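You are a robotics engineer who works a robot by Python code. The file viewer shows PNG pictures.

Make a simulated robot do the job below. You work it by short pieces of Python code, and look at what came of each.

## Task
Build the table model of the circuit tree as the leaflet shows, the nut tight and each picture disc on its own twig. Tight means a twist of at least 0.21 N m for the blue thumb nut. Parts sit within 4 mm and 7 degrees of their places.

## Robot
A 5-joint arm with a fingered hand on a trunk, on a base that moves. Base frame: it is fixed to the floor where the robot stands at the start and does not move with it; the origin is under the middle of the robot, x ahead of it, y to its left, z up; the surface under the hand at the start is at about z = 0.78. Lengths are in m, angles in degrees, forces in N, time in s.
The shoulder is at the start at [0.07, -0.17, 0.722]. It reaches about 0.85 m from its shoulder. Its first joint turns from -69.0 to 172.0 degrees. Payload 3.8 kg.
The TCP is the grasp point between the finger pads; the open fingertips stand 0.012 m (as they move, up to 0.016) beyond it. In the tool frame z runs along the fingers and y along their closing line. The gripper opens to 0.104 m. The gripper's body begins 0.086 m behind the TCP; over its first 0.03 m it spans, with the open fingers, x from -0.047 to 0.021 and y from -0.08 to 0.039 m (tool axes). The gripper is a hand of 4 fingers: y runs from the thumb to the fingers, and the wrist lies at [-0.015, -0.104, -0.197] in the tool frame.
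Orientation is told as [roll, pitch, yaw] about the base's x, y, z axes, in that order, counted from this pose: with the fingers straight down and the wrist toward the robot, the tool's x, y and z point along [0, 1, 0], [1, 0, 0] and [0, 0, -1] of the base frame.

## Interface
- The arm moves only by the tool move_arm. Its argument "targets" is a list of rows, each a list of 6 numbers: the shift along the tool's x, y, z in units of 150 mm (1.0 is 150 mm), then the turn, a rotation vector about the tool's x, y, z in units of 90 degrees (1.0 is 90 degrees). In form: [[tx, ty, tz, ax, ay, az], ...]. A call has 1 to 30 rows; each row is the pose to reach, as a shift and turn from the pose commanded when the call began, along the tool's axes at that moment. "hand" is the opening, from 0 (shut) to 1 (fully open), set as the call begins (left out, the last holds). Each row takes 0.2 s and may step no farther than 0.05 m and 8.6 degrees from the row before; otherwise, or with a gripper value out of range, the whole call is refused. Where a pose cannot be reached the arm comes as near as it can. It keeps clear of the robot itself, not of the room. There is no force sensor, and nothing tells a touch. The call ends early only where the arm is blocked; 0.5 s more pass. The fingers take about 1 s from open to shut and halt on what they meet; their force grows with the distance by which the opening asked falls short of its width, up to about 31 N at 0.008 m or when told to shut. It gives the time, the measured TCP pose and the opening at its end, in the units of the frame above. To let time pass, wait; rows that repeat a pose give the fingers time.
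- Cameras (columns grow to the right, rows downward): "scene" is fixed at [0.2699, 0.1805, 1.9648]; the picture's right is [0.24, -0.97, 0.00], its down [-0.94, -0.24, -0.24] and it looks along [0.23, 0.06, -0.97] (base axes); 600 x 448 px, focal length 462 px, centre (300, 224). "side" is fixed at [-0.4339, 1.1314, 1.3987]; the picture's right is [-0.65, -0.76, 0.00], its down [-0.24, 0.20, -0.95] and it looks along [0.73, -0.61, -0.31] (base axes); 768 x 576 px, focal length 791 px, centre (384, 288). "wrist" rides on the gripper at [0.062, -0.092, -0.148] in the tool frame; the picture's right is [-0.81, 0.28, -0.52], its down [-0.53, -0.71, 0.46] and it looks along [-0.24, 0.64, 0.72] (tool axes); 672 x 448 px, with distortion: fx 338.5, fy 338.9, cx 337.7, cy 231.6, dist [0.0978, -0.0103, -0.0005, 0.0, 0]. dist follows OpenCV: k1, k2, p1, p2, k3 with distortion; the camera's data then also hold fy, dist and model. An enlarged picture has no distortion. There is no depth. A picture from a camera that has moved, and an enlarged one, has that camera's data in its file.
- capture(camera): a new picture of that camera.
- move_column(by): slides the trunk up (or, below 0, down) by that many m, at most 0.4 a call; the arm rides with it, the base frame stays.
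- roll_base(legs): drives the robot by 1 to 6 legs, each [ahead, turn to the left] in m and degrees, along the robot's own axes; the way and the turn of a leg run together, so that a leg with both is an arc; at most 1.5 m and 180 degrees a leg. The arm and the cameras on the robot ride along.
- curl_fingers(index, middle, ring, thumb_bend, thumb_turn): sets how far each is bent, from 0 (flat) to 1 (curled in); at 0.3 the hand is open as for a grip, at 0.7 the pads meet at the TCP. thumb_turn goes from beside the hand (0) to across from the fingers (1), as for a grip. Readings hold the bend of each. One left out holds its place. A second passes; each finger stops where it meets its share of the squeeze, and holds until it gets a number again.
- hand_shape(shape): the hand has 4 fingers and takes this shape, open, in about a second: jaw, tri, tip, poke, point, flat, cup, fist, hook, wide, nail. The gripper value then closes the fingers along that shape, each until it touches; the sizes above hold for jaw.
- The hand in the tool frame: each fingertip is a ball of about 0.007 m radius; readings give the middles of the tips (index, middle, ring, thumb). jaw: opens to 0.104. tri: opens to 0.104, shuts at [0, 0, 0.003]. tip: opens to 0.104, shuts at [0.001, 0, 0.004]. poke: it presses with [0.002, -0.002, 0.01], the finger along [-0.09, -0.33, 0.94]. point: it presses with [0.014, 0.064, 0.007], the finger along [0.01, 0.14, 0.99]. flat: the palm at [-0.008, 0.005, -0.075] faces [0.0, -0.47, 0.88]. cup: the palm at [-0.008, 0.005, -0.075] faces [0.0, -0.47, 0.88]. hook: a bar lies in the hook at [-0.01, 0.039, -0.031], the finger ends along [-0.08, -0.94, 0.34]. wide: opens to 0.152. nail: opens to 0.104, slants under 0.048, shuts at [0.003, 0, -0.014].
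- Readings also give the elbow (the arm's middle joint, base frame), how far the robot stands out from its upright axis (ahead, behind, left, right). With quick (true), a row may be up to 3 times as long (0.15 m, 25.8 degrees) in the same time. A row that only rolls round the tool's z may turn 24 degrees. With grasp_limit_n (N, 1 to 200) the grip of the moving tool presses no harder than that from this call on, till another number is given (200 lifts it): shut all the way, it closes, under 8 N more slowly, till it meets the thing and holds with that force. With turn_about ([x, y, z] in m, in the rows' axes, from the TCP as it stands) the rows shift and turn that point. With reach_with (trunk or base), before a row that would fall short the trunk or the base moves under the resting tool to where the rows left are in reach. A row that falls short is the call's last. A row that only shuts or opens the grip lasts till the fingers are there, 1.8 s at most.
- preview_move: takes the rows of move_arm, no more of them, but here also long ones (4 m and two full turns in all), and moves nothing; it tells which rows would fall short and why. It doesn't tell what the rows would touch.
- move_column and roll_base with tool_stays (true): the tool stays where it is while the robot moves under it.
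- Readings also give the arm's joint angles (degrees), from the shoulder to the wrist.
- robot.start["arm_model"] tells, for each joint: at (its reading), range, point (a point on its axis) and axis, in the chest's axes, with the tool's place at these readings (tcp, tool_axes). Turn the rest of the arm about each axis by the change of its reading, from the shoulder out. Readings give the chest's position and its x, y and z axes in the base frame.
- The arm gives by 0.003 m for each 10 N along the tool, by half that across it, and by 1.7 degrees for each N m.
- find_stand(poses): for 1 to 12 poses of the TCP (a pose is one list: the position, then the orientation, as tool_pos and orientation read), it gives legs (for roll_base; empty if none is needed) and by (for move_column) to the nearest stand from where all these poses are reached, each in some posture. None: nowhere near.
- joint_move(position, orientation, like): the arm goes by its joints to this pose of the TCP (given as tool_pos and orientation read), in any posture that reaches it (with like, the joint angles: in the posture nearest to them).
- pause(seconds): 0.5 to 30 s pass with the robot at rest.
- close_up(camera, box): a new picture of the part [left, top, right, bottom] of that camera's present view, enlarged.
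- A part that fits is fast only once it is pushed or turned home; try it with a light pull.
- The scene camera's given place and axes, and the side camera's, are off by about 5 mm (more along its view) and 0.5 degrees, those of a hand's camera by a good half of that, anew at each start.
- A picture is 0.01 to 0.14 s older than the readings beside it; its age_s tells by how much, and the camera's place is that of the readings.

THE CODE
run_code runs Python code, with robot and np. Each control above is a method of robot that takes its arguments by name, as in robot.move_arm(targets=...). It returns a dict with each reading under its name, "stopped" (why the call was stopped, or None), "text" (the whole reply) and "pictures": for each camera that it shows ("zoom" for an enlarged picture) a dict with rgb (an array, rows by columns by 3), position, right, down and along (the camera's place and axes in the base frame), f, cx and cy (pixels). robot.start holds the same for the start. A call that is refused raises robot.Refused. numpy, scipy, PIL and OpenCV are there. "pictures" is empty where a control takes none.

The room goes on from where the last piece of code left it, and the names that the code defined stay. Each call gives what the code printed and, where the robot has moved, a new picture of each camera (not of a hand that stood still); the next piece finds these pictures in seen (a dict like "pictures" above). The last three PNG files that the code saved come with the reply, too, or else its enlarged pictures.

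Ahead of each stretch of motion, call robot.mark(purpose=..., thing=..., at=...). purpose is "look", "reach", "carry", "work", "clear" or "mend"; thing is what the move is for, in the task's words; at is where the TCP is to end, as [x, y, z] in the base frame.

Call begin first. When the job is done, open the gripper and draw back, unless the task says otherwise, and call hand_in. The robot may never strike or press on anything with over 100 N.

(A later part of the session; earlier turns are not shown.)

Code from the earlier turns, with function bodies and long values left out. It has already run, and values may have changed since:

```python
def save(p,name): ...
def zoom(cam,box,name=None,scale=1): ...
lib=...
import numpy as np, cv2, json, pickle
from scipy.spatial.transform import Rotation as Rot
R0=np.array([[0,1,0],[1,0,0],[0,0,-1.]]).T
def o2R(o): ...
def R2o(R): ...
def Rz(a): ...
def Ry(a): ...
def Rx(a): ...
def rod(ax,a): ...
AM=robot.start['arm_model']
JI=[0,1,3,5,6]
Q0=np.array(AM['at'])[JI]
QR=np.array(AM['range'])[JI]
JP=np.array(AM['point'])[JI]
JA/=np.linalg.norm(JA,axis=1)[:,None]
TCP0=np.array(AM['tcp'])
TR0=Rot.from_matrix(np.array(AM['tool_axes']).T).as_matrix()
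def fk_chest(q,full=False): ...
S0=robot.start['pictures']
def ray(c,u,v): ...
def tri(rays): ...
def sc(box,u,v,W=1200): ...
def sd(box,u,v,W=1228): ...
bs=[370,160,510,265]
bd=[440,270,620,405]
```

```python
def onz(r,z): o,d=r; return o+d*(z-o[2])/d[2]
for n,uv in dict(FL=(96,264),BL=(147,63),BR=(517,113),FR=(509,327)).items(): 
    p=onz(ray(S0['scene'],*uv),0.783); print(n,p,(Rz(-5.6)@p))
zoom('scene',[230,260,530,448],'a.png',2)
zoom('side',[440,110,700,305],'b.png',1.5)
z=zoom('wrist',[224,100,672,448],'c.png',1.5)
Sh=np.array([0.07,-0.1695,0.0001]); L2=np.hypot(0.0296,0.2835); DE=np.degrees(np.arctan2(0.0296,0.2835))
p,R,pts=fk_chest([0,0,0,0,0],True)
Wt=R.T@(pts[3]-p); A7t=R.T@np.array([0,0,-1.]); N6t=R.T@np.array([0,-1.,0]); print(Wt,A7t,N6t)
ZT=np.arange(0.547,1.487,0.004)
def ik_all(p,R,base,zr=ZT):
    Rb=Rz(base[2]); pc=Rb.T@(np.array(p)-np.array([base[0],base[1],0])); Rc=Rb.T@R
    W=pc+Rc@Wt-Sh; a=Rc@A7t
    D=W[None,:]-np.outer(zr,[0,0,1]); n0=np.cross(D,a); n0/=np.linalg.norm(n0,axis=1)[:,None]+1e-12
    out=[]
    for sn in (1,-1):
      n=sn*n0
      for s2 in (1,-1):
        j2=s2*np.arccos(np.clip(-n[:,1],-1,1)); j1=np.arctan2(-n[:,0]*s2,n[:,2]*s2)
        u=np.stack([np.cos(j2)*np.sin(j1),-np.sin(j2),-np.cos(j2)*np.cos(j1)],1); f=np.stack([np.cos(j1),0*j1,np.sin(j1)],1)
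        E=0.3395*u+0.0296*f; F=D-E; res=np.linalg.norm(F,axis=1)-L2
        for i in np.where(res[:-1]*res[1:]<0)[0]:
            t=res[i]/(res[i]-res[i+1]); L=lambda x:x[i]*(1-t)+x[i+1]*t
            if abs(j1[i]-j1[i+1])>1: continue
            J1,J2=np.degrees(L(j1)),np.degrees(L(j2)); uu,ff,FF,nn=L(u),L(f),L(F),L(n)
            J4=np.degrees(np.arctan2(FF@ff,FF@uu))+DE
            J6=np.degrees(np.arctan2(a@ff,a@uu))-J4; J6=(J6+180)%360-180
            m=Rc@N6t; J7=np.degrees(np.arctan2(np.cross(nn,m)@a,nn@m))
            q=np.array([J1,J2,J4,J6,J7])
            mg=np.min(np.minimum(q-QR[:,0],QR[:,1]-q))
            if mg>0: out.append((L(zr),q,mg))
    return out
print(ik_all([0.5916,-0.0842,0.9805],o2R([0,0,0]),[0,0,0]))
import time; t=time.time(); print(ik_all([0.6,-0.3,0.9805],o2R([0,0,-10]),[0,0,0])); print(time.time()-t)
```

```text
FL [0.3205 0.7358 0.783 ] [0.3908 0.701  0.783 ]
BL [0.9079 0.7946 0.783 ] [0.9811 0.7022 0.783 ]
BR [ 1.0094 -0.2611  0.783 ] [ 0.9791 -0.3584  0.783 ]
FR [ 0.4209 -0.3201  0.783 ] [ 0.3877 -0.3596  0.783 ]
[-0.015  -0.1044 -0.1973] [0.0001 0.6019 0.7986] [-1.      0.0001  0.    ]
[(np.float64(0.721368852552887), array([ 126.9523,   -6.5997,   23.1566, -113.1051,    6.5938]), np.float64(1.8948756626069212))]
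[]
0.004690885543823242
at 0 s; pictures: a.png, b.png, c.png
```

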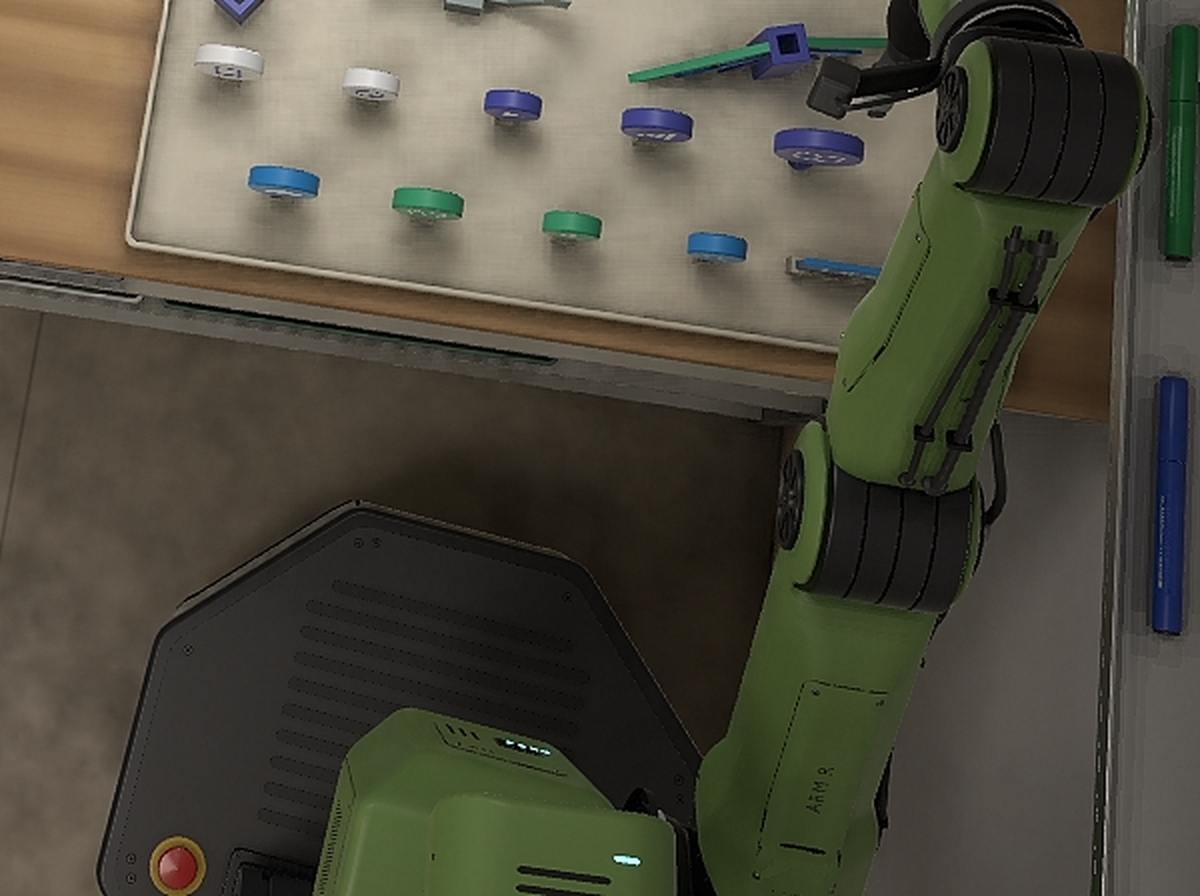

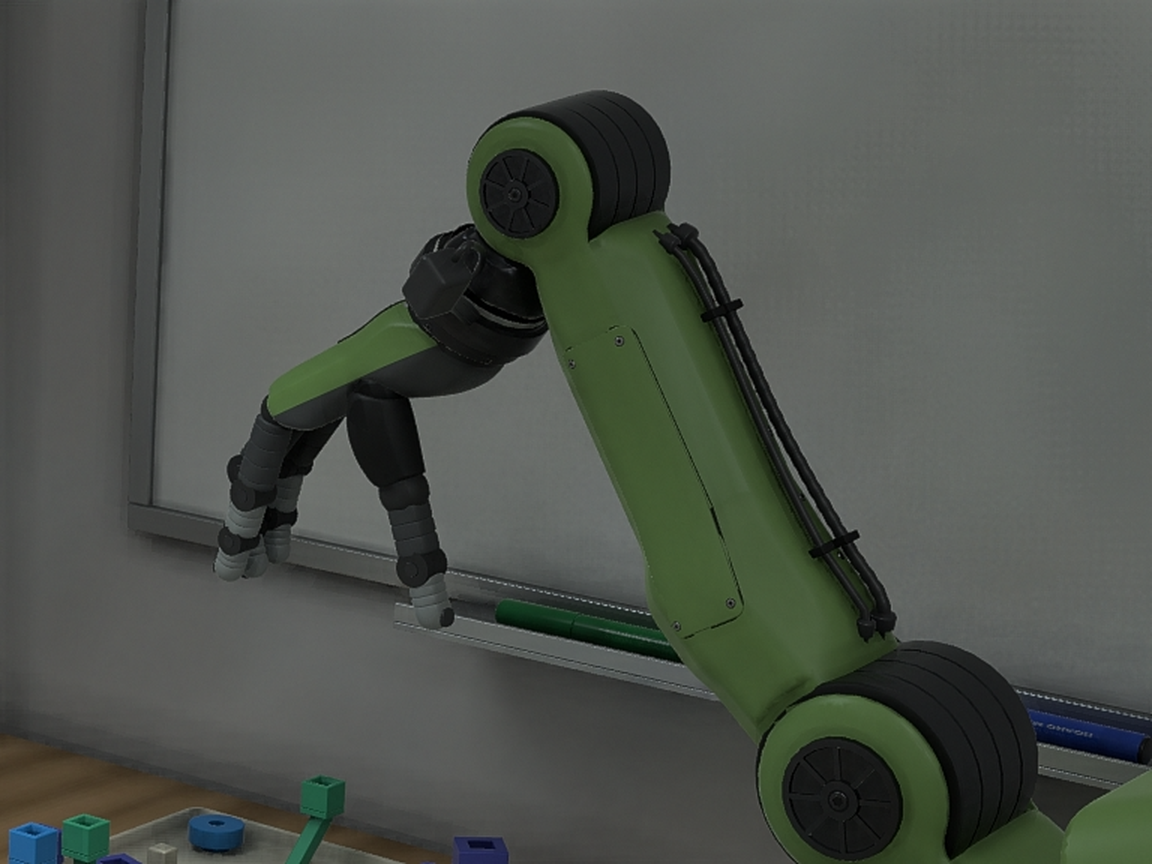

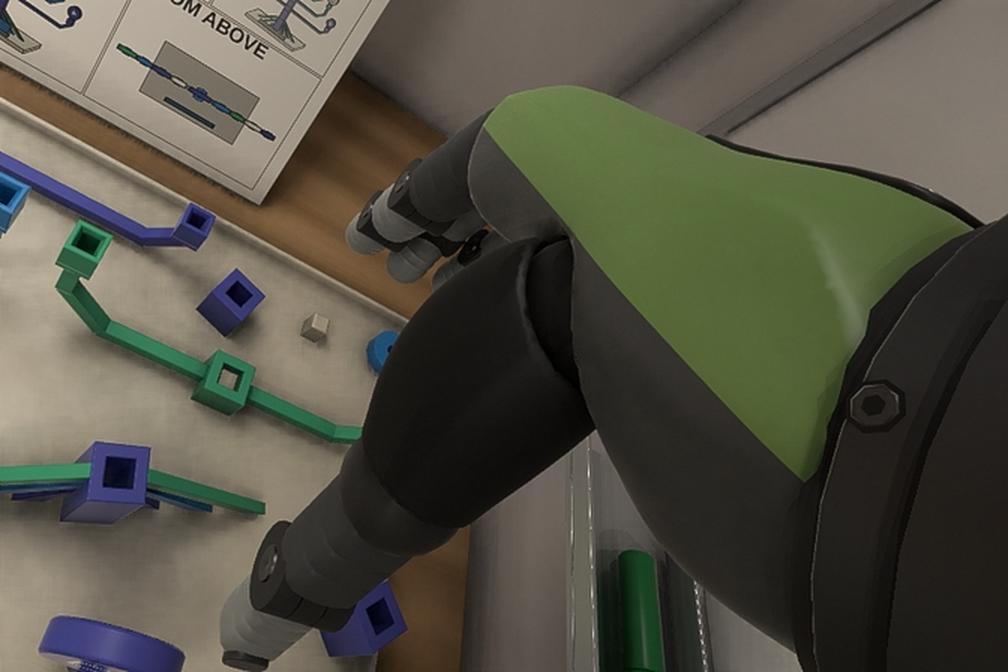

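```python
import matplotlib
PHI=5.6
def T2W(p): return Rz(PHI)@np.array(p,float)
def W2T(p): return Rz(-PHI)@np.array(p,float)
def RT(roll=0,pitch=0,yaw=0): return Rz(PHI+yaw)@Ry(pitch)@Rx(roll)@R0
def baseT(u,v,h): p=T2W([u,v,0]); return [p[0],p[1],h+PHI]
ZC=np.arange(0.35,1.6,0.01)
def fmap(R,h,z=0.9,us=np.arange(0.85,0.19,-0.03),vs=np.arange(0.8,-0.81,-0.04)):
    print('h',h,' v from %.2f to %.2f'%(vs[0],vs[-1]))
    for u in us:
        s=''
        for v in vs:
            o=ik_all(T2W([u,v,z]),R,baseT(0,0,h),ZC)
            if not o: s+='.' if abs(v)>1e-6 else '|'
            else:
                b=max(o,key=lambda x:x[2]); k=int(np.clip((b[0]-z+0.3)/0.06,0,9)); s+=str(k) if b[2]>4 else '-'
        print('%.2f'%u,s)
for roll in (0,32):
    print('ROLL',roll)
    for h in (0,30,60,90): fmap(RT(roll),h)
```

```text
Traceback (most recent call last):
  File "code8", line 2, in <module>
    import matplotlib
ModuleNotFoundError: No module named 'matplotlib'
at 0 s; pictures: none, as the robot has not moved
```

```python
PHI=5.6
def T2W(p): return Rz(PHI)@np.array(p,float)
def W2T(p): return Rz(-PHI)@np.array(p,float)
def RT(roll=0,pitch=0,yaw=0): return Rz(PHI+yaw)@Ry(pitch)@Rx(roll)@R0
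def baseT(u,v,h): p=T2W([u,v,0]); return [p[0],p[1],h+PHI]
ZC=np.arange(0.35,1.6,0.01)
def fmap(R,h,z=0.9,us=np.arange(0.91,0.3,-0.04),vs=np.arange(0.8,-0.81,-0.04)):
    print('h',h,' v from %.2f to %.2f'%(vs[0],vs[-1]))
    for u in us:
        s=''
        for v in vs:
            o=ik_all(T2W([u,v,z]),R,baseT(0,0,h),ZC)
            if not o: s+='.' if abs(v)>1e-6 else '|'
            else:
                b=max(o,key=lambda x:x[2]); k=int(np.clip((b[0]-z+0.3)/0.08,0,9)); s+=str(k) if b[2]>4 else '-'
        print('%.2f'%u,s)
for roll in (0,32):
    print('ROLL',roll)
    for h in (0,30,60,90): fmap(RT(roll),h)
```

```text
ROLL 0
h 0  v from 0.80 to -0.80
0.91 ....................|....................
0.87 ....................|....................
0.83 ....................|....................
0.79 ....................|....................
0.75 ....................|....................
0.71 ....................|....................
0.67 ....................|..........-.........
0.63 ..................-1110000011--665.......
0.59 ..................-00-------0017666......
0.55 ..................-.|.......-7777766.....
0.51 ....................|.......777777776....
0.47 ....................|......77888888776...
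0.43 ....................|......78888888877...
0.39 ....................|.....-888899988877..
0.35 ....................|......-88999999887..
0.31 ....................|.......899999999886.
h 30  v from 0.80 to -0.80
0.91 ....................|....................
0.87 ....................|555.................
0.83 ....................5443333-.............
0.79 ....................9333323334...........
0.75 ...................69----2222334.........
0.71 ...................699......-2233-.......
0.67 ....................99.....--882336......
0.63 ....................999...--9999834......
0.59 ....................899..--999999984.....
0.55 ....................8999.-99999999985....
0.51 ....................|9999999999999994....
0.47 ....................|89999999999999985...
0.43 ....................|.899...9999999995...
0.39 ....................|.........99999994...
0.35 ....................|..........999999....
0.31 ....................|...........99999-...
h 60  v from 0.80 to -0.80
0.91 ....................5....................
0.87 ................5444433444...............
0.83 ..............65443333333344.............
0.79 ..............8943------233344...........
0.75 ..............999-..|.....-3344..........
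0.71 ..............99999.|....9999944.........
0.67 ..............899999|...999999995........
0.63 ..............89999999.99999999946.......
0.59 ..............-89999999...999999-5.......
0.55 ...............8999999......---.99.......
0.51 ................89999........-99997......
0.47 .................8999.........-9998......
0.43 ....................|..........-99.......
0.39 ....................|..........-99.......
0.35 ....................|...........98.......
0.31 ....................|..........-.........
h 90  v from 0.80 to -0.80
0.91 ....................|....................
0.87 ..............544444445..................
0.83 ...........54443333333445................
0.79 ..........54433333333333445..............
0.75 .........5443-......|.999445.............
0.71 ........899.........|9999-956............
0.67 ........99999.......99--99995............
0.63 ........9999999999.9|....-999............
0.59 ........9999999999..|.....-99............
0.55 ........9999999999-.|......-8............
0.51 ........8999999999..|......-7............
0.47 .........899999999..|......-.............
0.43 ...........999999-..|....................
0.39 .............-999-..|....................
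0.35 ....................|....................
0.31 ....................|....................
ROLL 32
h 0  v from 0.80 to -0.80
0.91 ....................|....................
0.87 ....................|....................
0.83 ....................|....................
0.79 ....................|....................
0.75 ....................|....................
0.71 ....................|....................
0.67 ....................|....................
0.63 ....................|....................
0.59 ....................|....................
0.55 ....................|.......5554.........
0.51 ....................|.....56666665.......
0.47 ....................|....5677777765......
0.43 ....................|...567778887765.....
0.39 ....................|....77888888876.....
0.35 ....................|....788889888876....
0.31 ....................|....889999998877....
h 30  v from 0.80 to -0.80
0.91 ....................|....................
0.87 ....................|....................
0.83 ....................|....................
0.79 ....................|..-554..............
0.75 ...........4........|.-666665............
0.71 ...........23.......|-667777766..........
0.67 ...........227......|67777887776.........
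0.63 ...........111......-777888888876........
0.59 ...........00-9.....6778889999887........
0.55 ..........000..7....77889999999987.......
0.51 ..........-0-..9....778999999999985......
0.47 ..........--........|78999999999987......
0.43 ...........-....9...|-9999999999998......
0.39 .................8..|89999999999998-.....
0.35 .................9..|999999999999987.....
0.31 ....................|9999999999999-7.....
h 60  v from 0.80 to -0.80
0.91 ....................|....................
0.87 .............-5--2236666.................
0.83 ...........-32222222277776...............
0.79 .........432221111788888883..............
0.75 ........432211111888999999835............
0.71 ........732211-.-88999999999-5...........
0.67 .........89-.--.889999999999-8...........
0.63 .........7899.7.889999999999.87..........
0.59 ..........78999999999999999-.98..........
0.55 ...........78.999...|..999-.999..........
0.51 ............78898...|.....-9999..........
0.47 .............788-...|......--99..........
0.43 ....................|.......--9..........
0.39 ....................|........--..........
0.35 ....................|........-...........
0.31 ....................|....................
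h 90  v from 0.80 to -0.80
0.91 ....................|....................
0.87 ............43333444|....................
0.83 .........4333222993345...................
0.79 .......4332222999993398..................
0.75 ......432222299999--9998.................
0.71 .....433222--9999...--997................
0.67 ....53322-..9-......|..-8................
0.63 ....89999.99........|...8................
0.59 ....78999999........|...-................
0.55 ....78999999........|....................
0.51 .....7889999........|....................
0.47 ......788888........|....................
0.43 .......77888........|....................
0.39 ........-77-........|....................
0.35 ....................|....................
0.31 ....................|....................
at 0 s; pictures: none, as the robot has not moved
```

```python
def pv(rows,**k):
    try:
        r=robot.preview_move(targets=rows,**k); print(r['text']); return r
    except Exception as e: print('ERR',e)
r=pv([[0,0,0.01*i/0.15,0,0,0] for i in range(1,21)])
print(r.keys())
pv([[0,0,-0.01*i/0.15,0,0,0] for i in range(1,21)])
pv([[0,0.01*i/0.15,0,0,0,0] for i in range(1,21)])
pv([[-0.01*i/0.15,0,0,0,0,0] for i in range(1,21)])
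pv([[0,0,0,0,0,2*i/90] for i in range(1,21)])
pv([[0,0,0,0,0,-2*i/90] for i in range(1,21)])
pv([[0,0,0,0,-2*i/90,0] for i in range(1,21)])
print(robot.find_stand(poses=[[0.726,0.594,1.09,0,0,5.6]])['text'])
```

```text
would fall short: row 1, 2, 3, 4, 5, 6, 7, 8, 9, 10, 11, 12, 13, 14, 15, 16, 17, 18, 19, 20 (row 1: joint 4 at its end (1 is at the shoulder); short by 0.004 m and 0.0 degrees; no clear posture reaches the last pose from here; with reach_with the robot looks for a place from which the rows are in reach)
fingertips at the last pose, as now bent (base frame): [[0.65, -0.079, 0.778], [0.651, -0.096, 0.777], [0.651, -0.113, 0.781], [0.533, -0.085, 0.779]]
dict_keys(['stopped', 'text', 'would fall short', 'fingertips at the last pose, as now bent (base frame)', 'pictures'])
would fall short: row 1, 2, 3, 4, 5, 6, 7, 8, 9, 10, 11, 12, 13, 14, 15, 16, 17, 18, 19, 20 (row 1: the arm is stretched; short by 0.006 m and 0.0 degrees; the last pose is in reach with the trunk moved by 0.2 m; with reach_with the robot looks for a place from which the rows are in reach)
fingertips at the last pose, as now bent (base frame): [[0.65, -0.079, 1.178], [0.651, -0.096, 1.177], [0.651, -0.113, 1.181], [0.533, -0.085, 1.179]]
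would fall short: row 1, 2, 3, 4, 5, 6, 7, 8, 9, 10, 11, 12, 13, 14, 15, 16, 17, 18, 19, 20 (row 1: the arm is stretched; short by 0.005 m and 0.0 degrees; no clear posture reaches the last pose from here; with reach_with the robot looks for a place from which the rows are in reach)
fingertips at the last pose, as now bent (base frame): [[0.85, -0.079, 0.978], [0.851, -0.096, 0.977], [0.851, -0.113, 0.981], [0.733, -0.085, 0.979]]
would fall short: row 18, 19, 20 (row 18: the arm is stretched; short by 0.011 m and 0.0 degrees; no clear posture reaches the last pose from here; with reach_with the robot looks for a place from which the rows are in reach)
fingertips at the last pose, as now bent (base frame): [[0.65, -0.279, 0.978], [0.651, -0.296, 0.977], [0.651, -0.313, 0.981], [0.533, -0.285, 0.979]]
would fall short: row 4, 5, 6, 7, 8, 9, 10, 11, 12, 13, 14, 15, 16, 17, 18, 19, 20 (row 4: joint 3 at its end (1 is at the shoulder); short by 0.002 m and 4.0 degrees; no clear posture reaches the last pose from here; with reach_with the robot looks for a place from which the rows are in reach)
fingertips at the last pose, as now bent (base frame): [[0.641, -0.118, 0.978], [0.63, -0.131, 0.977], [0.619, -0.144, 0.981], [0.547, -0.047, 0.979]]
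would fall short: row 3, 4, 5, 6, 7, 8, 9, 10, 11, 12, 13, 14, 15, 16, 17, 18, 19, 20 (row 3: joint 4 at its end (1 is at the shoulder); short by 0.003 m and 4.0 degrees; no clear posture reaches the last pose from here; with reach_with the robot looks for a place from which the rows are in reach)
fingertips at the last pose, as now bent (base frame): [[0.633, -0.043, 0.978], [0.645, -0.055, 0.977], [0.655, -0.068, 0.981], [0.547, -0.123, 0.979]]
would fall short: row 3, 4, 5, 6, 7, 8, 9, 10, 11, 12, 13, 14, 15, 16, 17, 18, 19, 20 (row 3: joint 3 at its end (1 is at the shoulder); short by 0.002 m and 4.0 degrees; no clear posture reaches the last pose from here; with reach_with the robot looks for a place from which the rows are in reach)
fingertips at the last pose, as now bent (base frame): [[0.65, -0.082, 0.975], [0.651, -0.096, 0.985], [0.651, -0.106, 0.999], [0.533, -0.086, 0.979]]
legs: [[0.0, 76.0], [0.3092, 0.0], [0.0, -16.0]]
by: 0.6
at 0 s; pictures: scene, wrist, side
```

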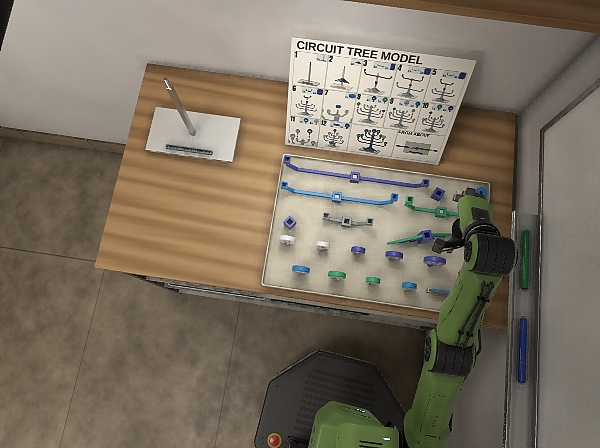

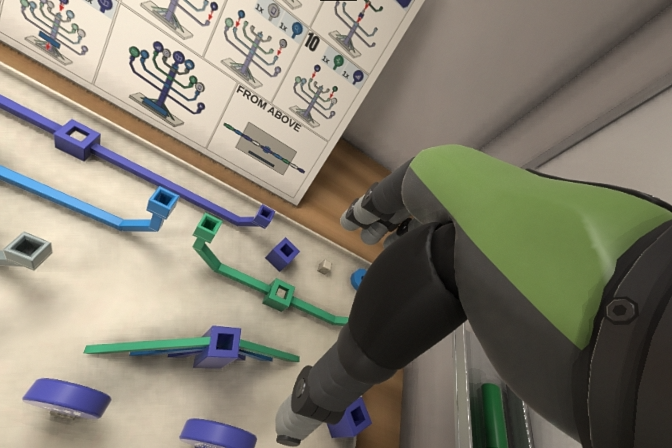

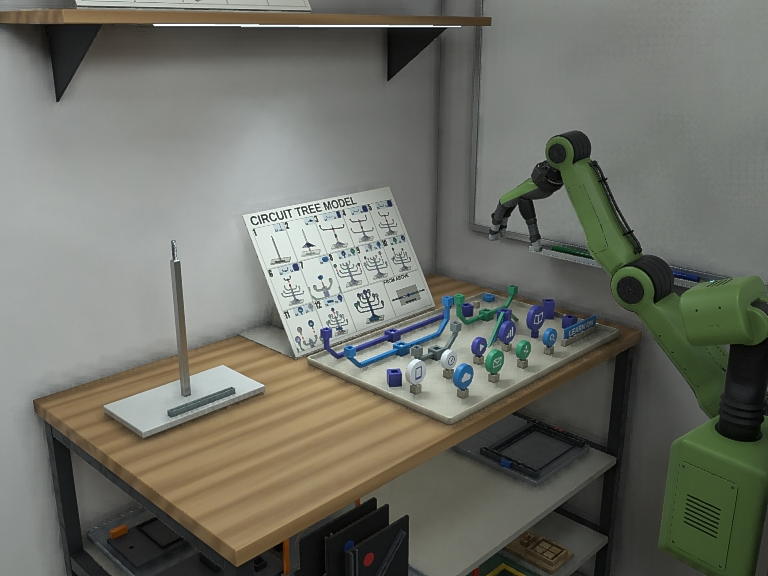

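```python
def wr(c,u,v):
    if 'dist' in c and c.get('dist') is not None and np.any(np.array(c['dist'])!=0):
        K=np.array([[c['f'],0,c['cx']],[0,c['fy'],c['cy']],[0,0,1]])
        x,y=cv2.undistortPoints(np.array([[[u,v]]],float),K,np.array(c['dist'],float))[0,0]
        d=np.array(c['along'])+np.array(c['right'])*x+np.array(c['down'])*y
        return np.array(c['position']),d/np.linalg.norm(d)
    return ray(c,u,v)
def pt(n,rs): p,e=tri(rs); print(n,W2T(p),np.round(e,4)); return p
for n,a,b in [('lfTL',(292,37),(243,214)),('lfTR',(477,60.5),(388,187)),('lfBL',(285.5,144.5),(296,359)),('lfBR',(438,165),(437,307))]:
    pt(n,[ray(S0['scene'],*a),ray(S0['side'],*b)])
bd=[440,270,620,405]
pt('longsp',[wr(S0['wrist'],358,409),sd(bd,740,207)])
pt('root',[wr(S0['wrist'],226,342),sd(bd,440,275),sc([370,160,510,265],488,639)])
print('S3',W2T(onz(sd(bd,887,318),0.812)))
print('gnR',W2T(onz(sd(bd,498,110),0.85)))
b1=[260,205,400,310]; b2=[370,215,510,320]; d1=[305,305,485,440]
for n,a,b in [('phone',sc(b1,238,276),sd(d1,765,375)),('gauge',sc(b1,539,327),sd(d1,988,308)),('cloud',sc(b1,354,535),sd(d1,1088,402)),('play',sc(b1,842,371),sd(bd,272,459)),('mail',sc(b1,661,582),sd(bd,380,544)),('plant',sc(b1,967,631),sd(bd,574,482)),('bars',sc(b2,210,326),sd(bd,465,352)),('lens',sc(b2,338,592),sd(bd,753,399)),('book',sc(b2,556,372),sd(bd,663,241)),('plateL',sc(b2,520,636),sd(bd,852,403))]:
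    pt(n,[a,b])
pt('marker',[ray(S0['scene'],526,230),ray(S0['side'],440+497/1152*260,110+611/1152*260)])
for z in (1.4,1.45,1.5): print(z,W2T(onz(ray(S0['scene'],400,8),z)),W2T(onz(ray(S0['scene'],600,32),z)),W2T(onz(ray(S0['side'],490,17),z)))
print('shelf R',[W2T(ray(S0['side'],491,17)[0]+t*ray(S0['side'],491,17)[1]) for t in (1.7,1.8,1.9,2.0,2.1)])
zoom('side',[150,230,200,268],'a.png',1)
zoom('wrist',[60,290,330,400],'b.png',1.6)
zoom('side',[490,275,618,371],'c.png',1.5)
```

```text
lfTL [0.9388 0.269  1.0493] [0.0011 0.0011]
lfTR [ 0.9454 -0.1507  1.0435] [0.0024 0.0024]
lfBL [0.7906 0.2691 0.7847] [0.0013 0.0013]
lfBR [ 0.7909 -0.1507  0.7853] [0.0001 0.0001]
longsp [ 0.571  -0.2644  0.8262] [0.0034 0.0034]
root [ 0.5817 -0.1224  0.8372] [0.0016 0.001  0.0026]
S3 [ 0.4992 -0.2447  0.812 ]
gnR [ 0.6425 -0.2354  0.85  ]
phone [0.5203 0.219  0.849 ] [0.001 0.001]
gauge [0.5197 0.1309 0.8413] [0.0009 0.0009]
cloud [0.4508 0.1749 0.849 ] [0.0009 0.0009]
play [0.5196 0.0425 0.8411] [0.0007 0.0007]
mail [0.4501 0.0869 0.8492] [0.0007 0.0007]
plant [ 0.45   -0.0015  0.8412] [0.0004 0.0004]
bars [ 0.519  -0.0461  0.8491] [0.0004 0.0004]
lens [ 0.4501 -0.0909  0.8408] [0.0006 0.0006]
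book [ 0.5176 -0.1427  0.8589] [0.0003 0.0003]
plateL [ 0.449  -0.1465  0.8243] [0.0022 0.0022]
marker [ 0.6022 -0.3255  0.9282] [0.0022 0.0022]
1.4 [0.7573 0.0793 1.4   ] [ 0.7595 -0.2019  1.4   ] [-0.2534  1.078   1.4   ]
1.45 [0.7156 0.0859 1.45  ] [ 0.7176 -0.1705  1.45  ] [ 2.3632 -2.3961  1.45  ]
1.5 [0.6739 0.0924 1.5   ] [ 0.6757 -0.139   1.5   ] [ 4.9798 -5.8702  1.5   ]
shelf R [array([ 0.6997, -0.1907,  1.4182]), array([ 0.7597, -0.2706,  1.4194]), array([ 0.8198, -0.3506,  1.4205]), array([ 0.8799, -0.4305,  1.4217]), array([ 0.9399, -0.5105,  1.4228])]
at 0 s; pictures: a.png, b.png, c.png
```

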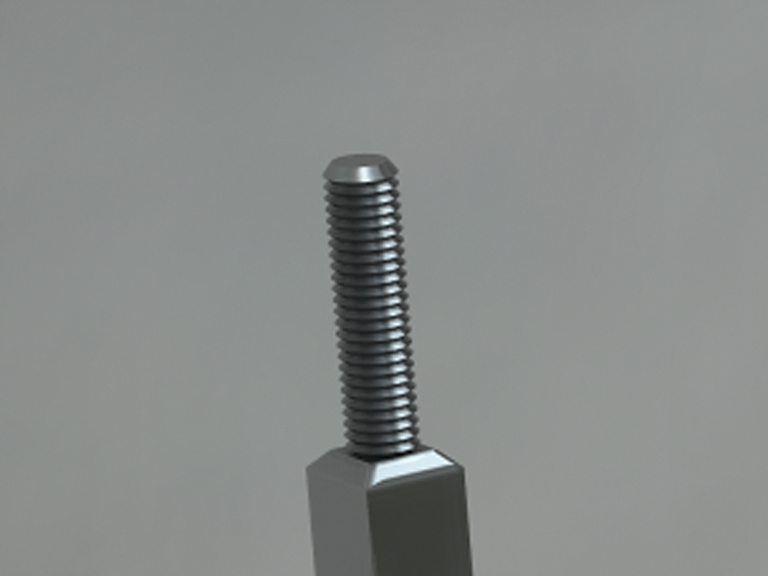

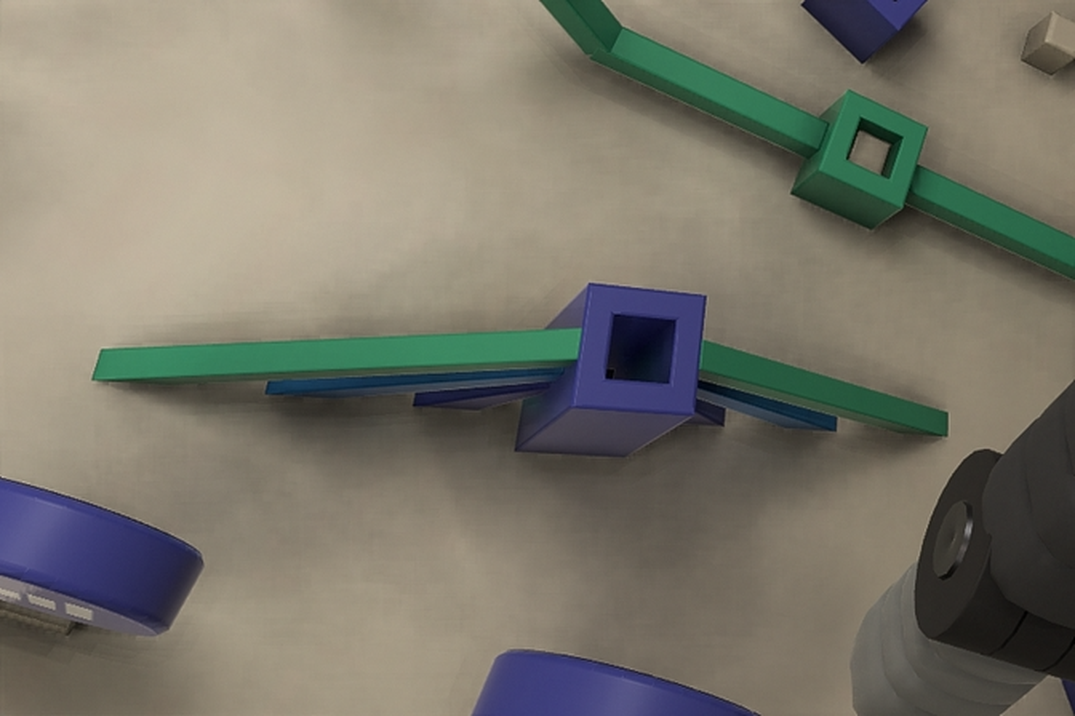

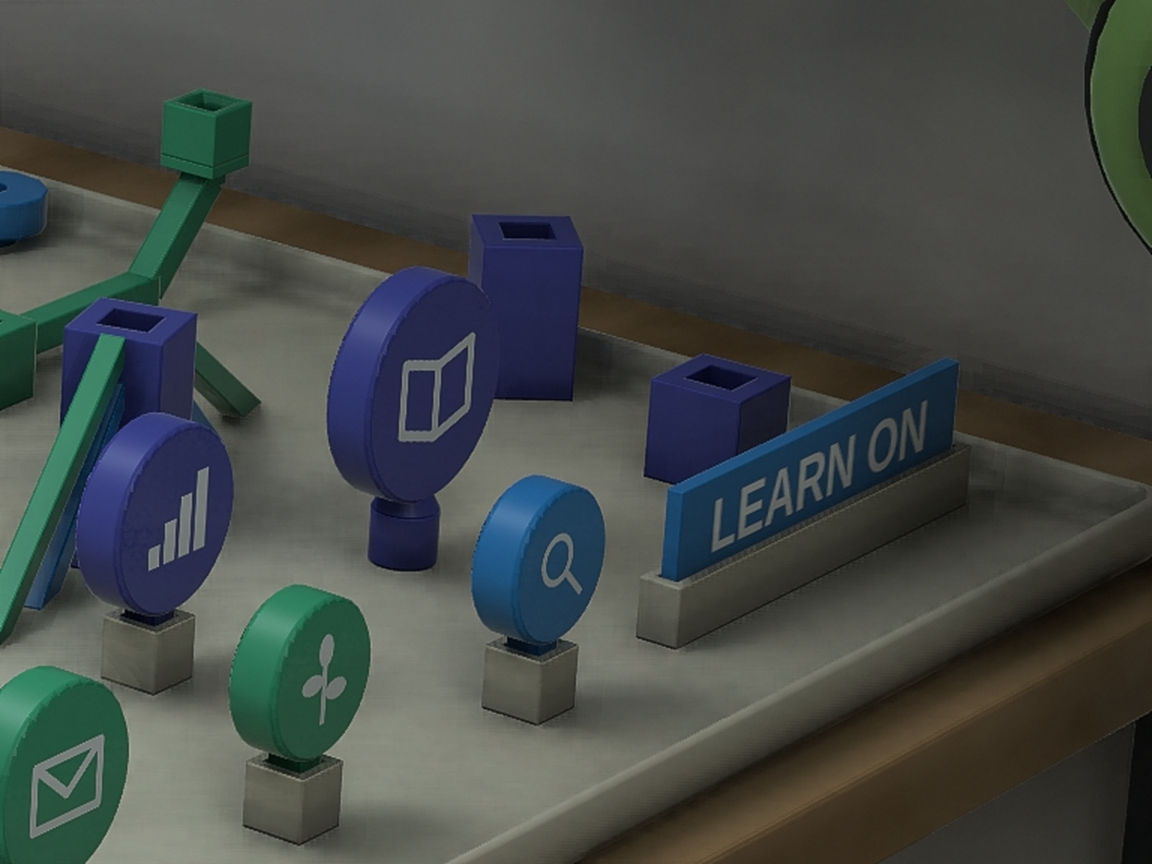

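```python
o,d=ray(S0['side'],57,100); o=W2T(o); d=W2T(d); print('bracket tip',o+d*(0.985-o[0])/d[0])
def ikv(W,a,m,ds=np.arange(-0.35,0.85,0.0125)):
    # W: N x3 wrist point rel. shoulder with z rel. to TCP height; returns idx,d,q
    N=len(W); D=W[:,None,:]-ds[None,:,None]*np.array([0,0,1.]); A=a[:,None,:]
    n0=np.cross(D,A); n0/=np.linalg.norm(n0,axis=2)[...,None]+1e-12
    out=[]
    for sn in (1,-1):
      n=sn*n0
      for s2 in (1,-1):
        j2=s2*np.arccos(np.clip(-n[...,1],-1,1)); j1=np.arctan2(-n[...,0]*s2,n[...,2]*s2)
        c2=np.cos(j2);s1=np.sin(j1);c1=np.cos(j1)
        u=np.stack([c2*s1,-np.sin(j2),-c2*c1],-1); f=np.stack([c1,0*j1,s1],-1)
        F=D-(0.3395*u+0.0296*f); res=np.linalg.norm(F,axis=2)-L2
        I,K=np.where((res[:,:-1]*res[:,1:]<0)&(np.abs(j1[:,:-1]-j1[:,1:])<0.6))
        if len(I)==0: continue
        t=res[I,K]/(res[I,K]-res[I,K+1])
        L=lambda x:x[I,K]*(1-t if x.ndim==2 else (1-t)[:,None])+x[I,K+1]*(t if x.ndim==2 else t[:,None])
        uu,ff,FF,nn=L(u),L(f),L(F),L(n); dot=lambda x,y:(x*y).sum(1)
        J4=np.degrees(np.arctan2(dot(FF,ff),dot(FF,uu)))+DE
        J6=(np.degrees(np.arctan2(dot(a[I],ff),dot(a[I],uu)))-J4+180)%360-180
        J7=np.degrees(np.arctan2(dot(np.cross(nn,m[I]),a[I]),dot(nn,m[I])))
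        q=np.stack([np.degrees(L(j1)),np.degrees(L(j2)),J4,J6,J7],1)
        mg=np.minimum(q-QR[:,0],QR[:,1]-q).min(1); ok=mg>0
        E=0.3395*uu+0.0296*ff
        out.append(np.column_stack([I,ds[K]+t*(ds[1]-ds[0]),q,mg,E])[ok])
    return np.vstack(out) if out else np.zeros((0,11))
BOX=dict(table=([0.388,-0.36,0],[0.98,0.70,0.783]),tray=([0.43,-0.3,0],[0.76,0.27,0.87]),wall=([-2,-1,0],[2,-0.35,3]),ledge=([-2,-1,0.89],[0.72,-0.295,0.95]),back=([0.98,-1,0],[2,2,3]),shelf=([0.735,-0.3,1.395],[1,1.2,1.8]),tree=([0.765,0.32,0.78],[0.795,0.72,1.13]),leaf1=([0.80,-0.15,0.78],[1,0.27,0.87]),leaf2=([0.84,-0.15,0.78],[1,0.27,0.96]),leaf3=([0.89,-0.15,0.78],[1,0.27,1.05]))
def bdist(P,b): return np.linalg.norm(np.maximum(np.maximum(np.array(b[0])-P,P-np.array(b[1])),0),axis=-1)
def RTt(roll=0,pitch=0,yaw=0): return Rz(yaw)@Ry(pitch)@Rx(roll)@R0   # in table axes
def solve_bases(p,R,B,zs):
    # p,R in table axes; B: N x3 (u,v,h); zs: tcp heights to check
    h=np.radians(B[:,2]); c,s=np.cos(h),np.sin(h)
    inv=lambda v:np.stack([c*v[...,0]+s*v[...,1],-s*v[...,0]+c*v[...,1],v[...,2]+0*c],1)
    Ww=np.array([p[0],p[1],0])+R@Wt
    W=inv(Ww-np.column_stack([B[:,:2],0*h]))-Sh*[1,1,0]
    S=ikv(W,inv(R@A7t),inv(R@N6t)); I=S[:,0].astype(int)
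    fw=lambda v:np.stack([c[I]*v[...,0]-s[I]*v[...,1],s[I]*v[...,0]+c[I]*v[...,1],v[...,2]+0*c[I]],1)
    Sw=fw(Sh*[1,1,0])+np.column_stack([B[I,:2],S[:,1]]); Ew=Sw+fw(S[:,8:11])
    pts=[(Sw*(1-t)+Ew*t,0.062) for t in (0,.25,.5,.75,1)]+[(Ew*(1-t)+Ww*t,0.052) for t in (.25,.5,.75,1)]
    cl=np.full(len(S),9.)
    for z in zs:
        for P,r in pts:
            for b in BOX.values(): cl=np.minimum(cl,bdist(P+[0,0,z],b)-r)
    okz=(S[:,1]+min(zs)>0.56)&(S[:,1]+max(zs)<1.48)
    return np.column_stack([B[I],S[:,1:8],cl])[okz]   # u,v,h,d,q(5),margin,clear
def grid(us,vs,hs): return np.array([[u,v,h] for u in us for v in vs for h in hs],float)
POST=np.array([0.7805,0.520,1.072])
def show(name,p,R,zs,us=(0.04,),vs=np.arange(0,0.81,0.05),hs=np.arange(-30,131,5),mg=6,cl=0.015):
    S=solve_bases(p,R,grid(us,vs,hs),zs); S=S[(S[:,9]>mg)&(S[:,10]>cl)]
    print(name)
    for u in us:
      for v in vs:
        s=''
        for h in hs:
            m=S[(abs(S[:,0]-u)<1e-6)&(abs(S[:,1]-v)<1e-6)&(S[:,2]==h)]
            s+='.' if not len(m) else str(int(np.clip((m[np.argmax(m[:,9]),3]+0.1)/0.08,0,9)))
        if s.strip('.'): print('  u%.2f v%.2f'%(u,v),s)
print('h from -30 step 5')
show('post roll30',POST,RTt(30),[0.835,1.12],us=(0.04,-0.03))
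show('post roll0',POST,RTt(0),[0.89,1.10],us=(0.04,-0.03))
show('post roll30 yaw90',POST,RTt(30,0,90),[0.835,1.12])
show('post roll30 yaw-90',POST,RTt(30,0,-90),[0.835,1.12])
show('post roll-40 yaw90',POST,RTt(-40,0,90),[0.835,1.12])
```

```text
bracket tip [0.985  0.5917 1.2857]
h from -30 step 5
post roll30
  u0.04 v0.00 ....................5............
  u0.04 v0.05 ..................5..............
  u0.04 v0.10 ................5................
  u0.04 v0.25 .........55......................
  u0.04 v0.30 ................................3
  u0.04 v0.35 ...............................5.
  u0.04 v0.40 ..................5...........5..
  u0.04 v0.45 .................5...........5...
  u0.04 v0.50 ...............45...........5....
  u0.04 v0.55 ..............45...........5.....
  u0.04 v0.60 .............455.................
  u0.04 v0.65 ............445..................
  u0.04 v0.70 ...........3445..................
  u0.04 v0.75 ...........3445.......5..........
  u0.04 v0.80 ...........34455...15............
  u-0.03 v0.05 .....................2.......2...
  u-0.03 v0.10 ..................2..........12..
  u-0.03 v0.15 .............................122.
  u-0.03 v0.20 ..............................22.
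  u-0.03 v0.25 ..............................23.
  u-0.03 v0.30 .............................22..
  u-0.03 v0.35 .............................2...
  u-0.03 v0.40 ............................2....
  u-0.03 v0.45 ..................55.......2.....
  u-0.03 v0.50 .................55.......2......
  u-0.03 v0.55 ...............445......12.......
  u-0.03 v0.60 ..............3455.....15........
  u-0.03 v0.65 ..............4455...123.........
  u-0.03 v0.70 .............334555512...........
  u-0.03 v0.75 .............2344412.............
post roll0
  u0.04 v0.05 ........................33222222.
  u0.04 v0.10 ......................522...11111
  u0.04 v0.15 .....................3....1100111
  u0.04 v0.20 ....................2.......00000
  u0.04 v0.25 ..................5..........0000
  u0.04 v0.30 .................5............000
  u0.04 v0.35 ..............................000
  u0.04 v0.40 ..............................001
  u0.04 v0.45 .............5................111
  u0.04 v0.50 .............................111.
  u0.04 v0.55 ..........4..................12..
  u0.04 v0.60 .........2..................123..
  u0.04 v0.65 ....10.210................1223...
  u0.04 v0.70 ...225.000...............123.....
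  u0.04 v0.75 .......000.............1223......
  u0.04 v0.80 ........0000........11123........
  u-0.03 v0.15 ......................43222222...
  u-0.03 v0.20 .....................3221111122..
  u-0.03 v0.25 ...................3221111111112.
  u-0.03 v0.30 ..................22111111111112.
  u-0.03 v0.35 ................52111100000111122
  u-0.03 v0.40 ...............321110000000111123
  u-0.03 v0.45 ..............211100000000111122.
  u-0.03 v0.50 ............3211100000000111122..
  u-0.03 v0.55 ...........2111000000000111122...
  u-0.03 v0.60 .........32110000000000111123....
  u-0.03 v0.65 ........21110000000000111223.....
  u-0.03 v0.70 .........11000000000111123.......
  u-0.03 v0.75 ..........110000001111223........
  u-0.03 v0.80 ...........111111111223..........
post roll30 yaw90
post roll30 yaw-90
  u0.04 v0.15 ...........................5..1..
  u0.04 v0.20 ...............................0.
  u0.04 v0.70 ..............5..................
  u0.04 v0.75 .............5...................
  u0.04 v0.80 ............4..............0.....
post roll-40 yaw90
  u0.04 v0.00 ...........................555...
  u0.04 v0.05 ........................555......
  u0.04 v0.10 ....................44455........
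  u0.04 v0.15 ...................34455.........
  u0.04 v0.20 ..................34455..........
  u0.04 v0.25 .................33455..........2
  u0.04 v0.30 ................23445............
  u0.04 v0.35 ................3445.............
  u0.04 v0.40 ...............3445..............
  u0.04 v0.45 ..............2345...............
  u0.04 v0.50 .............2345................
  u0.04 v0.55 .............345.................
  u0.04 v0.60 ............2445.................
  u0.04 v0.65 ............345..................
  u0.04 v0.70 ...........2345..................
  u0.04 v0.75 ...........2455.......5..........
  u0.04 v0.80 ...........3455..................
at 0 s; pictures: none, as the robot has not moved
```

```python
VS=np.arange(0,0.61,0.05)
for roll in (30,):
  print('==== roll',roll)
  show('root',[0.581,-0.123,0],RTt(roll,0,17),[0.82,0.95],us=(0.04,-0.03,-0.1),vs=VS)
  for y in (-60,30): show('longsp yaw%d'%y,[0.571,-0.264,0],RTt(roll,0,y),[0.81,0.95],us=(0.04,-0.03,-0.1),vs=VS)
for roll in (0,30):
  print('==== roll',roll)
  show('purple',[0.72,0.071,0],RTt(roll),[0.80,0.95],us=(0.04,-0.03,-0.1),vs=VS)
  show('green',[0.658,-0.164,0],RTt(roll),[0.80,0.95],us=(0.04,-0.03,-0.1),vs=VS)
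  show('cloud',[0.45,0.175,0],RTt(roll),[0.83,0.95],us=(0.04,-0.03,-0.1),vs=VS)
  show('lens',[0.45,-0.09,0],RTt(roll),[0.83,0.95],us=(0.04,-0.03,-0.1),vs=VS)
```

```text
.3.............
  u-0.03 v0.35 .........3..11223................
  u-0.10 v0.00 ....22................777..6.....
  u-0.10 v0.05 .....................777.65......
  u-0.10 v0.10 ....................776.6........
  u-0.10 v0.15 ...................666.3.........
  u-0.10 v0.20 ..........0.......65.3...........
  u-0.10 v0.25 ............11...23..............
cloud
  u0.04 v0.00 .......................6777......
  u0.04 v0.05 .......................6.........
  u0.04 v0.30 .........6666....................
  u0.04 v0.35 ....7......7.....................
  u0.04 v0.40 ..5.......6......................
  u0.04 v0.45 ......55667......................
  u0.04 v0.50 .....556677......................
  u0.04 v0.55 ....556667.......................
  u0.04 v0.60 ...4556677.......................
  u-0.03 v0.00 ...................6677..........
  u-0.03 v0.05 ..................667777.........
  u-0.03 v0.10 .................66777...........
  u-0.03 v0.15 ...............66677.............
  u-0.03 v0.20 .............6667................
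  u-0.03 v0.25 ..........567..7.................
  u-0.03 v0.30 ........77...77..................
  u-0.03 v0.35 .....5......66...................
  u-0.03 v0.40 .76.....5.667....................
  u-0.03 v0.45 .......556677....................
  u-0.03 v0.50 ......556667.....................
  u-0.03 v0.55 .....5566677..........6..........
  u-0.03 v0.60 ....45566677........76...........
  u-0.10 v0.00 ..................677............
  u-0.10 v0.05 ................5677.............
  u-0.10 v0.10 ...............6677..............
  u-0.10 v0.15 .............5677....7...........
  u-0.10 v0.20 ...........5677....7.............
  u-0.10 v0.25 ..........67.....................
  u-0.10 v0.30 ................7................
  u-0.10 v0.35 .....6........77.................
  u-0.10 v0.40 ..75.........77..................
  u-0.10 v0.45 .5......5.6667...................
  u-0.10 v0.50 .......5566677..........5........
  u-0.10 v0.55 ......55566777........75.........
  u-0.10 v0.60 .....455566777......77...........
lens
  u0.04 v0.05 .......6.77......................
  u0.04 v0.10 ..775............................
  u0.04 v0.15 .6...............................
  u0.04 v0.20 .....555..7......................
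  u0.04 v0.25 ....455667.......................
  u0.04 v0.30 ...4556677.......................
  u0.04 v0.35 ...4556677..........6............
  u0.04 v0.40 ..44556677.........6.............
  u0.04 v0.45 ..345566777......76..............
  u0.04 v0.50 ..345566677777..65...............
  u0.04 v0.55 ..234556666666.5.................
  u0.04 v0.60 ....344555552....................
  u-0.03 v0.00 .........5.......................
  u-0.03 v0.05 .......7.........................
  u-0.03 v0.10 ....6............................
  u-0.03 v0.15 .75.....566.7....................
  u-0.03 v0.20 ......556667.....................
  u-0.03 v0.25 .....5556677...........5.........
  u-0.03 v0.30 .....5566677..........5..........
  u-0.03 v0.35 ....45566677........75...........
  u-0.03 v0.40 ....45566677.......75............
  u-0.03 v0.45 ...3455666777....76..............
  u-0.03 v0.50 ...244556666777.65...............
  u-0.03 v0.55 ....34455566622..................
  u-0.03 v0.60 .......3444......................
  u-0.10 v0.00 .........67......................
  u-0.10 v0.10 ....7.........77.................
  u-0.10 v0.15 .76.........677..................
  u-0.10 v0.20 ........566677...........5.......
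  u-0.10 v0.25 .......5566677.........6.........
  u-0.10 v0.30 ......55566777.......76..........
  u-0.10 v0.35 .....455566777......76...........
  u-0.10 v0.40 .....4455666777...775............
  u-0.10 v0.45 .....34555666777..6..............
  u-0.10 v0.50 .....344005666623................
  u-0.10 v0.55 .......344422....................
==== roll 30
purple
  u0.04 v0.00 ................5667.............
  u0.04 v0.05 ..............45567..............
  u0.04 v0.10 .............455677..............
  u0.04 v0.15 ............455667........6......
  u0.04 v0.20 ...........4456677.......5.......
  u0.04 v0.25 ..........34556677....765........
  u0.04 v0.30 .........24455667777.764.........
  u0.04 v0.35 .........3445566777.66...........
  u0.04 v0.40 .........244556666.65............
  u0.04 v0.45 .........23455555.4..............
  u0.04 v0.50 ..........23444..................
  u-0.03 v0.00 .................55677....776....
  u-0.03 v0.05 ...............455667....776.....
  u-0.03 v0.10 ..............4556677...776......
  u-0.03 v0.15 .............445566777.776.......
  u-0.03 v0.20 ............3455667777.66........
  u-0.03 v0.25 ...........3445566677.65.........
  u-0.03 v0.30 ...........344556666.54..........
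  u-0.03 v0.35 ...........33455555.4............
  u-0.03 v0.40 ............34445.3..............
  u-0.10 v0.00 ..................5556666.65.....
  u-0.10 v0.05 .................4556666.65......
  u-0.10 v0.10 ................4556666.65.......
  u-0.10 v0.15 ...............4455666..5........
  u-0.10 v0.20 ..............3445555.5..........
  u-0.10 v0.25 .............2344555.4...........
  u-0.10 v0.30 ..............33444..............
green
cloud
  u0.04 v0.05 ...........67....................
  u0.04 v0.10 ..............6..................
  u0.04 v0.20 .............6...................
  u0.04 v0.25 ............6....................
  u0.04 v0.30 ..........667....................
  u0.04 v0.35 .......45667.....................
  u0.04 v0.40 .....4456677.....................
  u0.04 v0.45 ....3456677......................
  u0.04 v0.50 ....4556677......................
  u0.04 v0.55 ...34556677......................
  u0.04 v0.60 ...345566777.....7...............
  u-0.03 v0.00 ..............5.666..............
  u-0.03 v0.05 ..........64...766...............
  u-0.03 v0.20 .............57..................
  u-0.03 v0.25 ...........566...................
  u-0.03 v0.30 ........445667...................
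  u-0.03 v0.35 .......445667....................
  u-0.03 v0.40 ......3456677....................
  u-0.03 v0.45 .....3455667.....................
  u-0.03 v0.50 .....3456677.....................
  u-0.03 v0.55 .....34566777.....77.............
  u-0.03 v0.60 .....34566677777.76..............
  u-0.10 v0.00 .........776......76.............
  u-0.10 v0.05 .........5.......5...............
  u-0.10 v0.10 ...............55................
  u-0.10 v0.15 .............4567................
  u-0.10 v0.20 ...........44567.................
  u-0.10 v0.25 ..........44566..................
  u-0.10 v0.30 .........445667..................
  u-0.10 v0.35 ........345667...................
  u-0.10 v0.40 .......3455677...................
  u-0.10 v0.45 ......24456677...................
  u-0.10 v0.50 ......24556677......7............
  u-0.10 v0.55 ......34556677777.76.............
  u-0.10 v0.60 ......2445666777.66..............
lens
  u0.04 v0.15 ....2............................
  u0.04 v0.20 .........77......................
  u0.04 v0.25 ...24556677......................
  u0.04 v0.30 ...34556677......................
  u0.04 v0.35 ...345566777....77...............
  u0.04 v0.40 ...24556667777.76................
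  u0.04 v0.45 ....345566666.6..................
  u0.04 v0.50 .....3445555.....................
  u-0.03 v0.15 ............7....................
  u-0.03 v0.20 .....3....67.....................
  u-0.03 v0.25 .....3456677.......7.............
  u-0.03 v0.30 .....34566777.....76.............
  u-0.03 v0.35 .....34556677777.65..............
  u-0.03 v0.40 .....3455666666.6................
  u-0.03 v0.45 ......3455555.5..................
  u-0.03 v0.50 .......2344......................
  u-0.10 v0.15 ............77...................
  u-0.10 v0.20 ......24456677.......7...........
  u-0.10 v0.25 ......345566777....76............
  u-0.10 v0.30 ......34556667777.76.............
  u-0.10 v0.35 ......2445566666.65..............
  u-0.10 v0.40 .......34555565.4................
  u-0.10 v0.45 ........344442...................
at 0 s; pictures: none, as the robot has not moved
```

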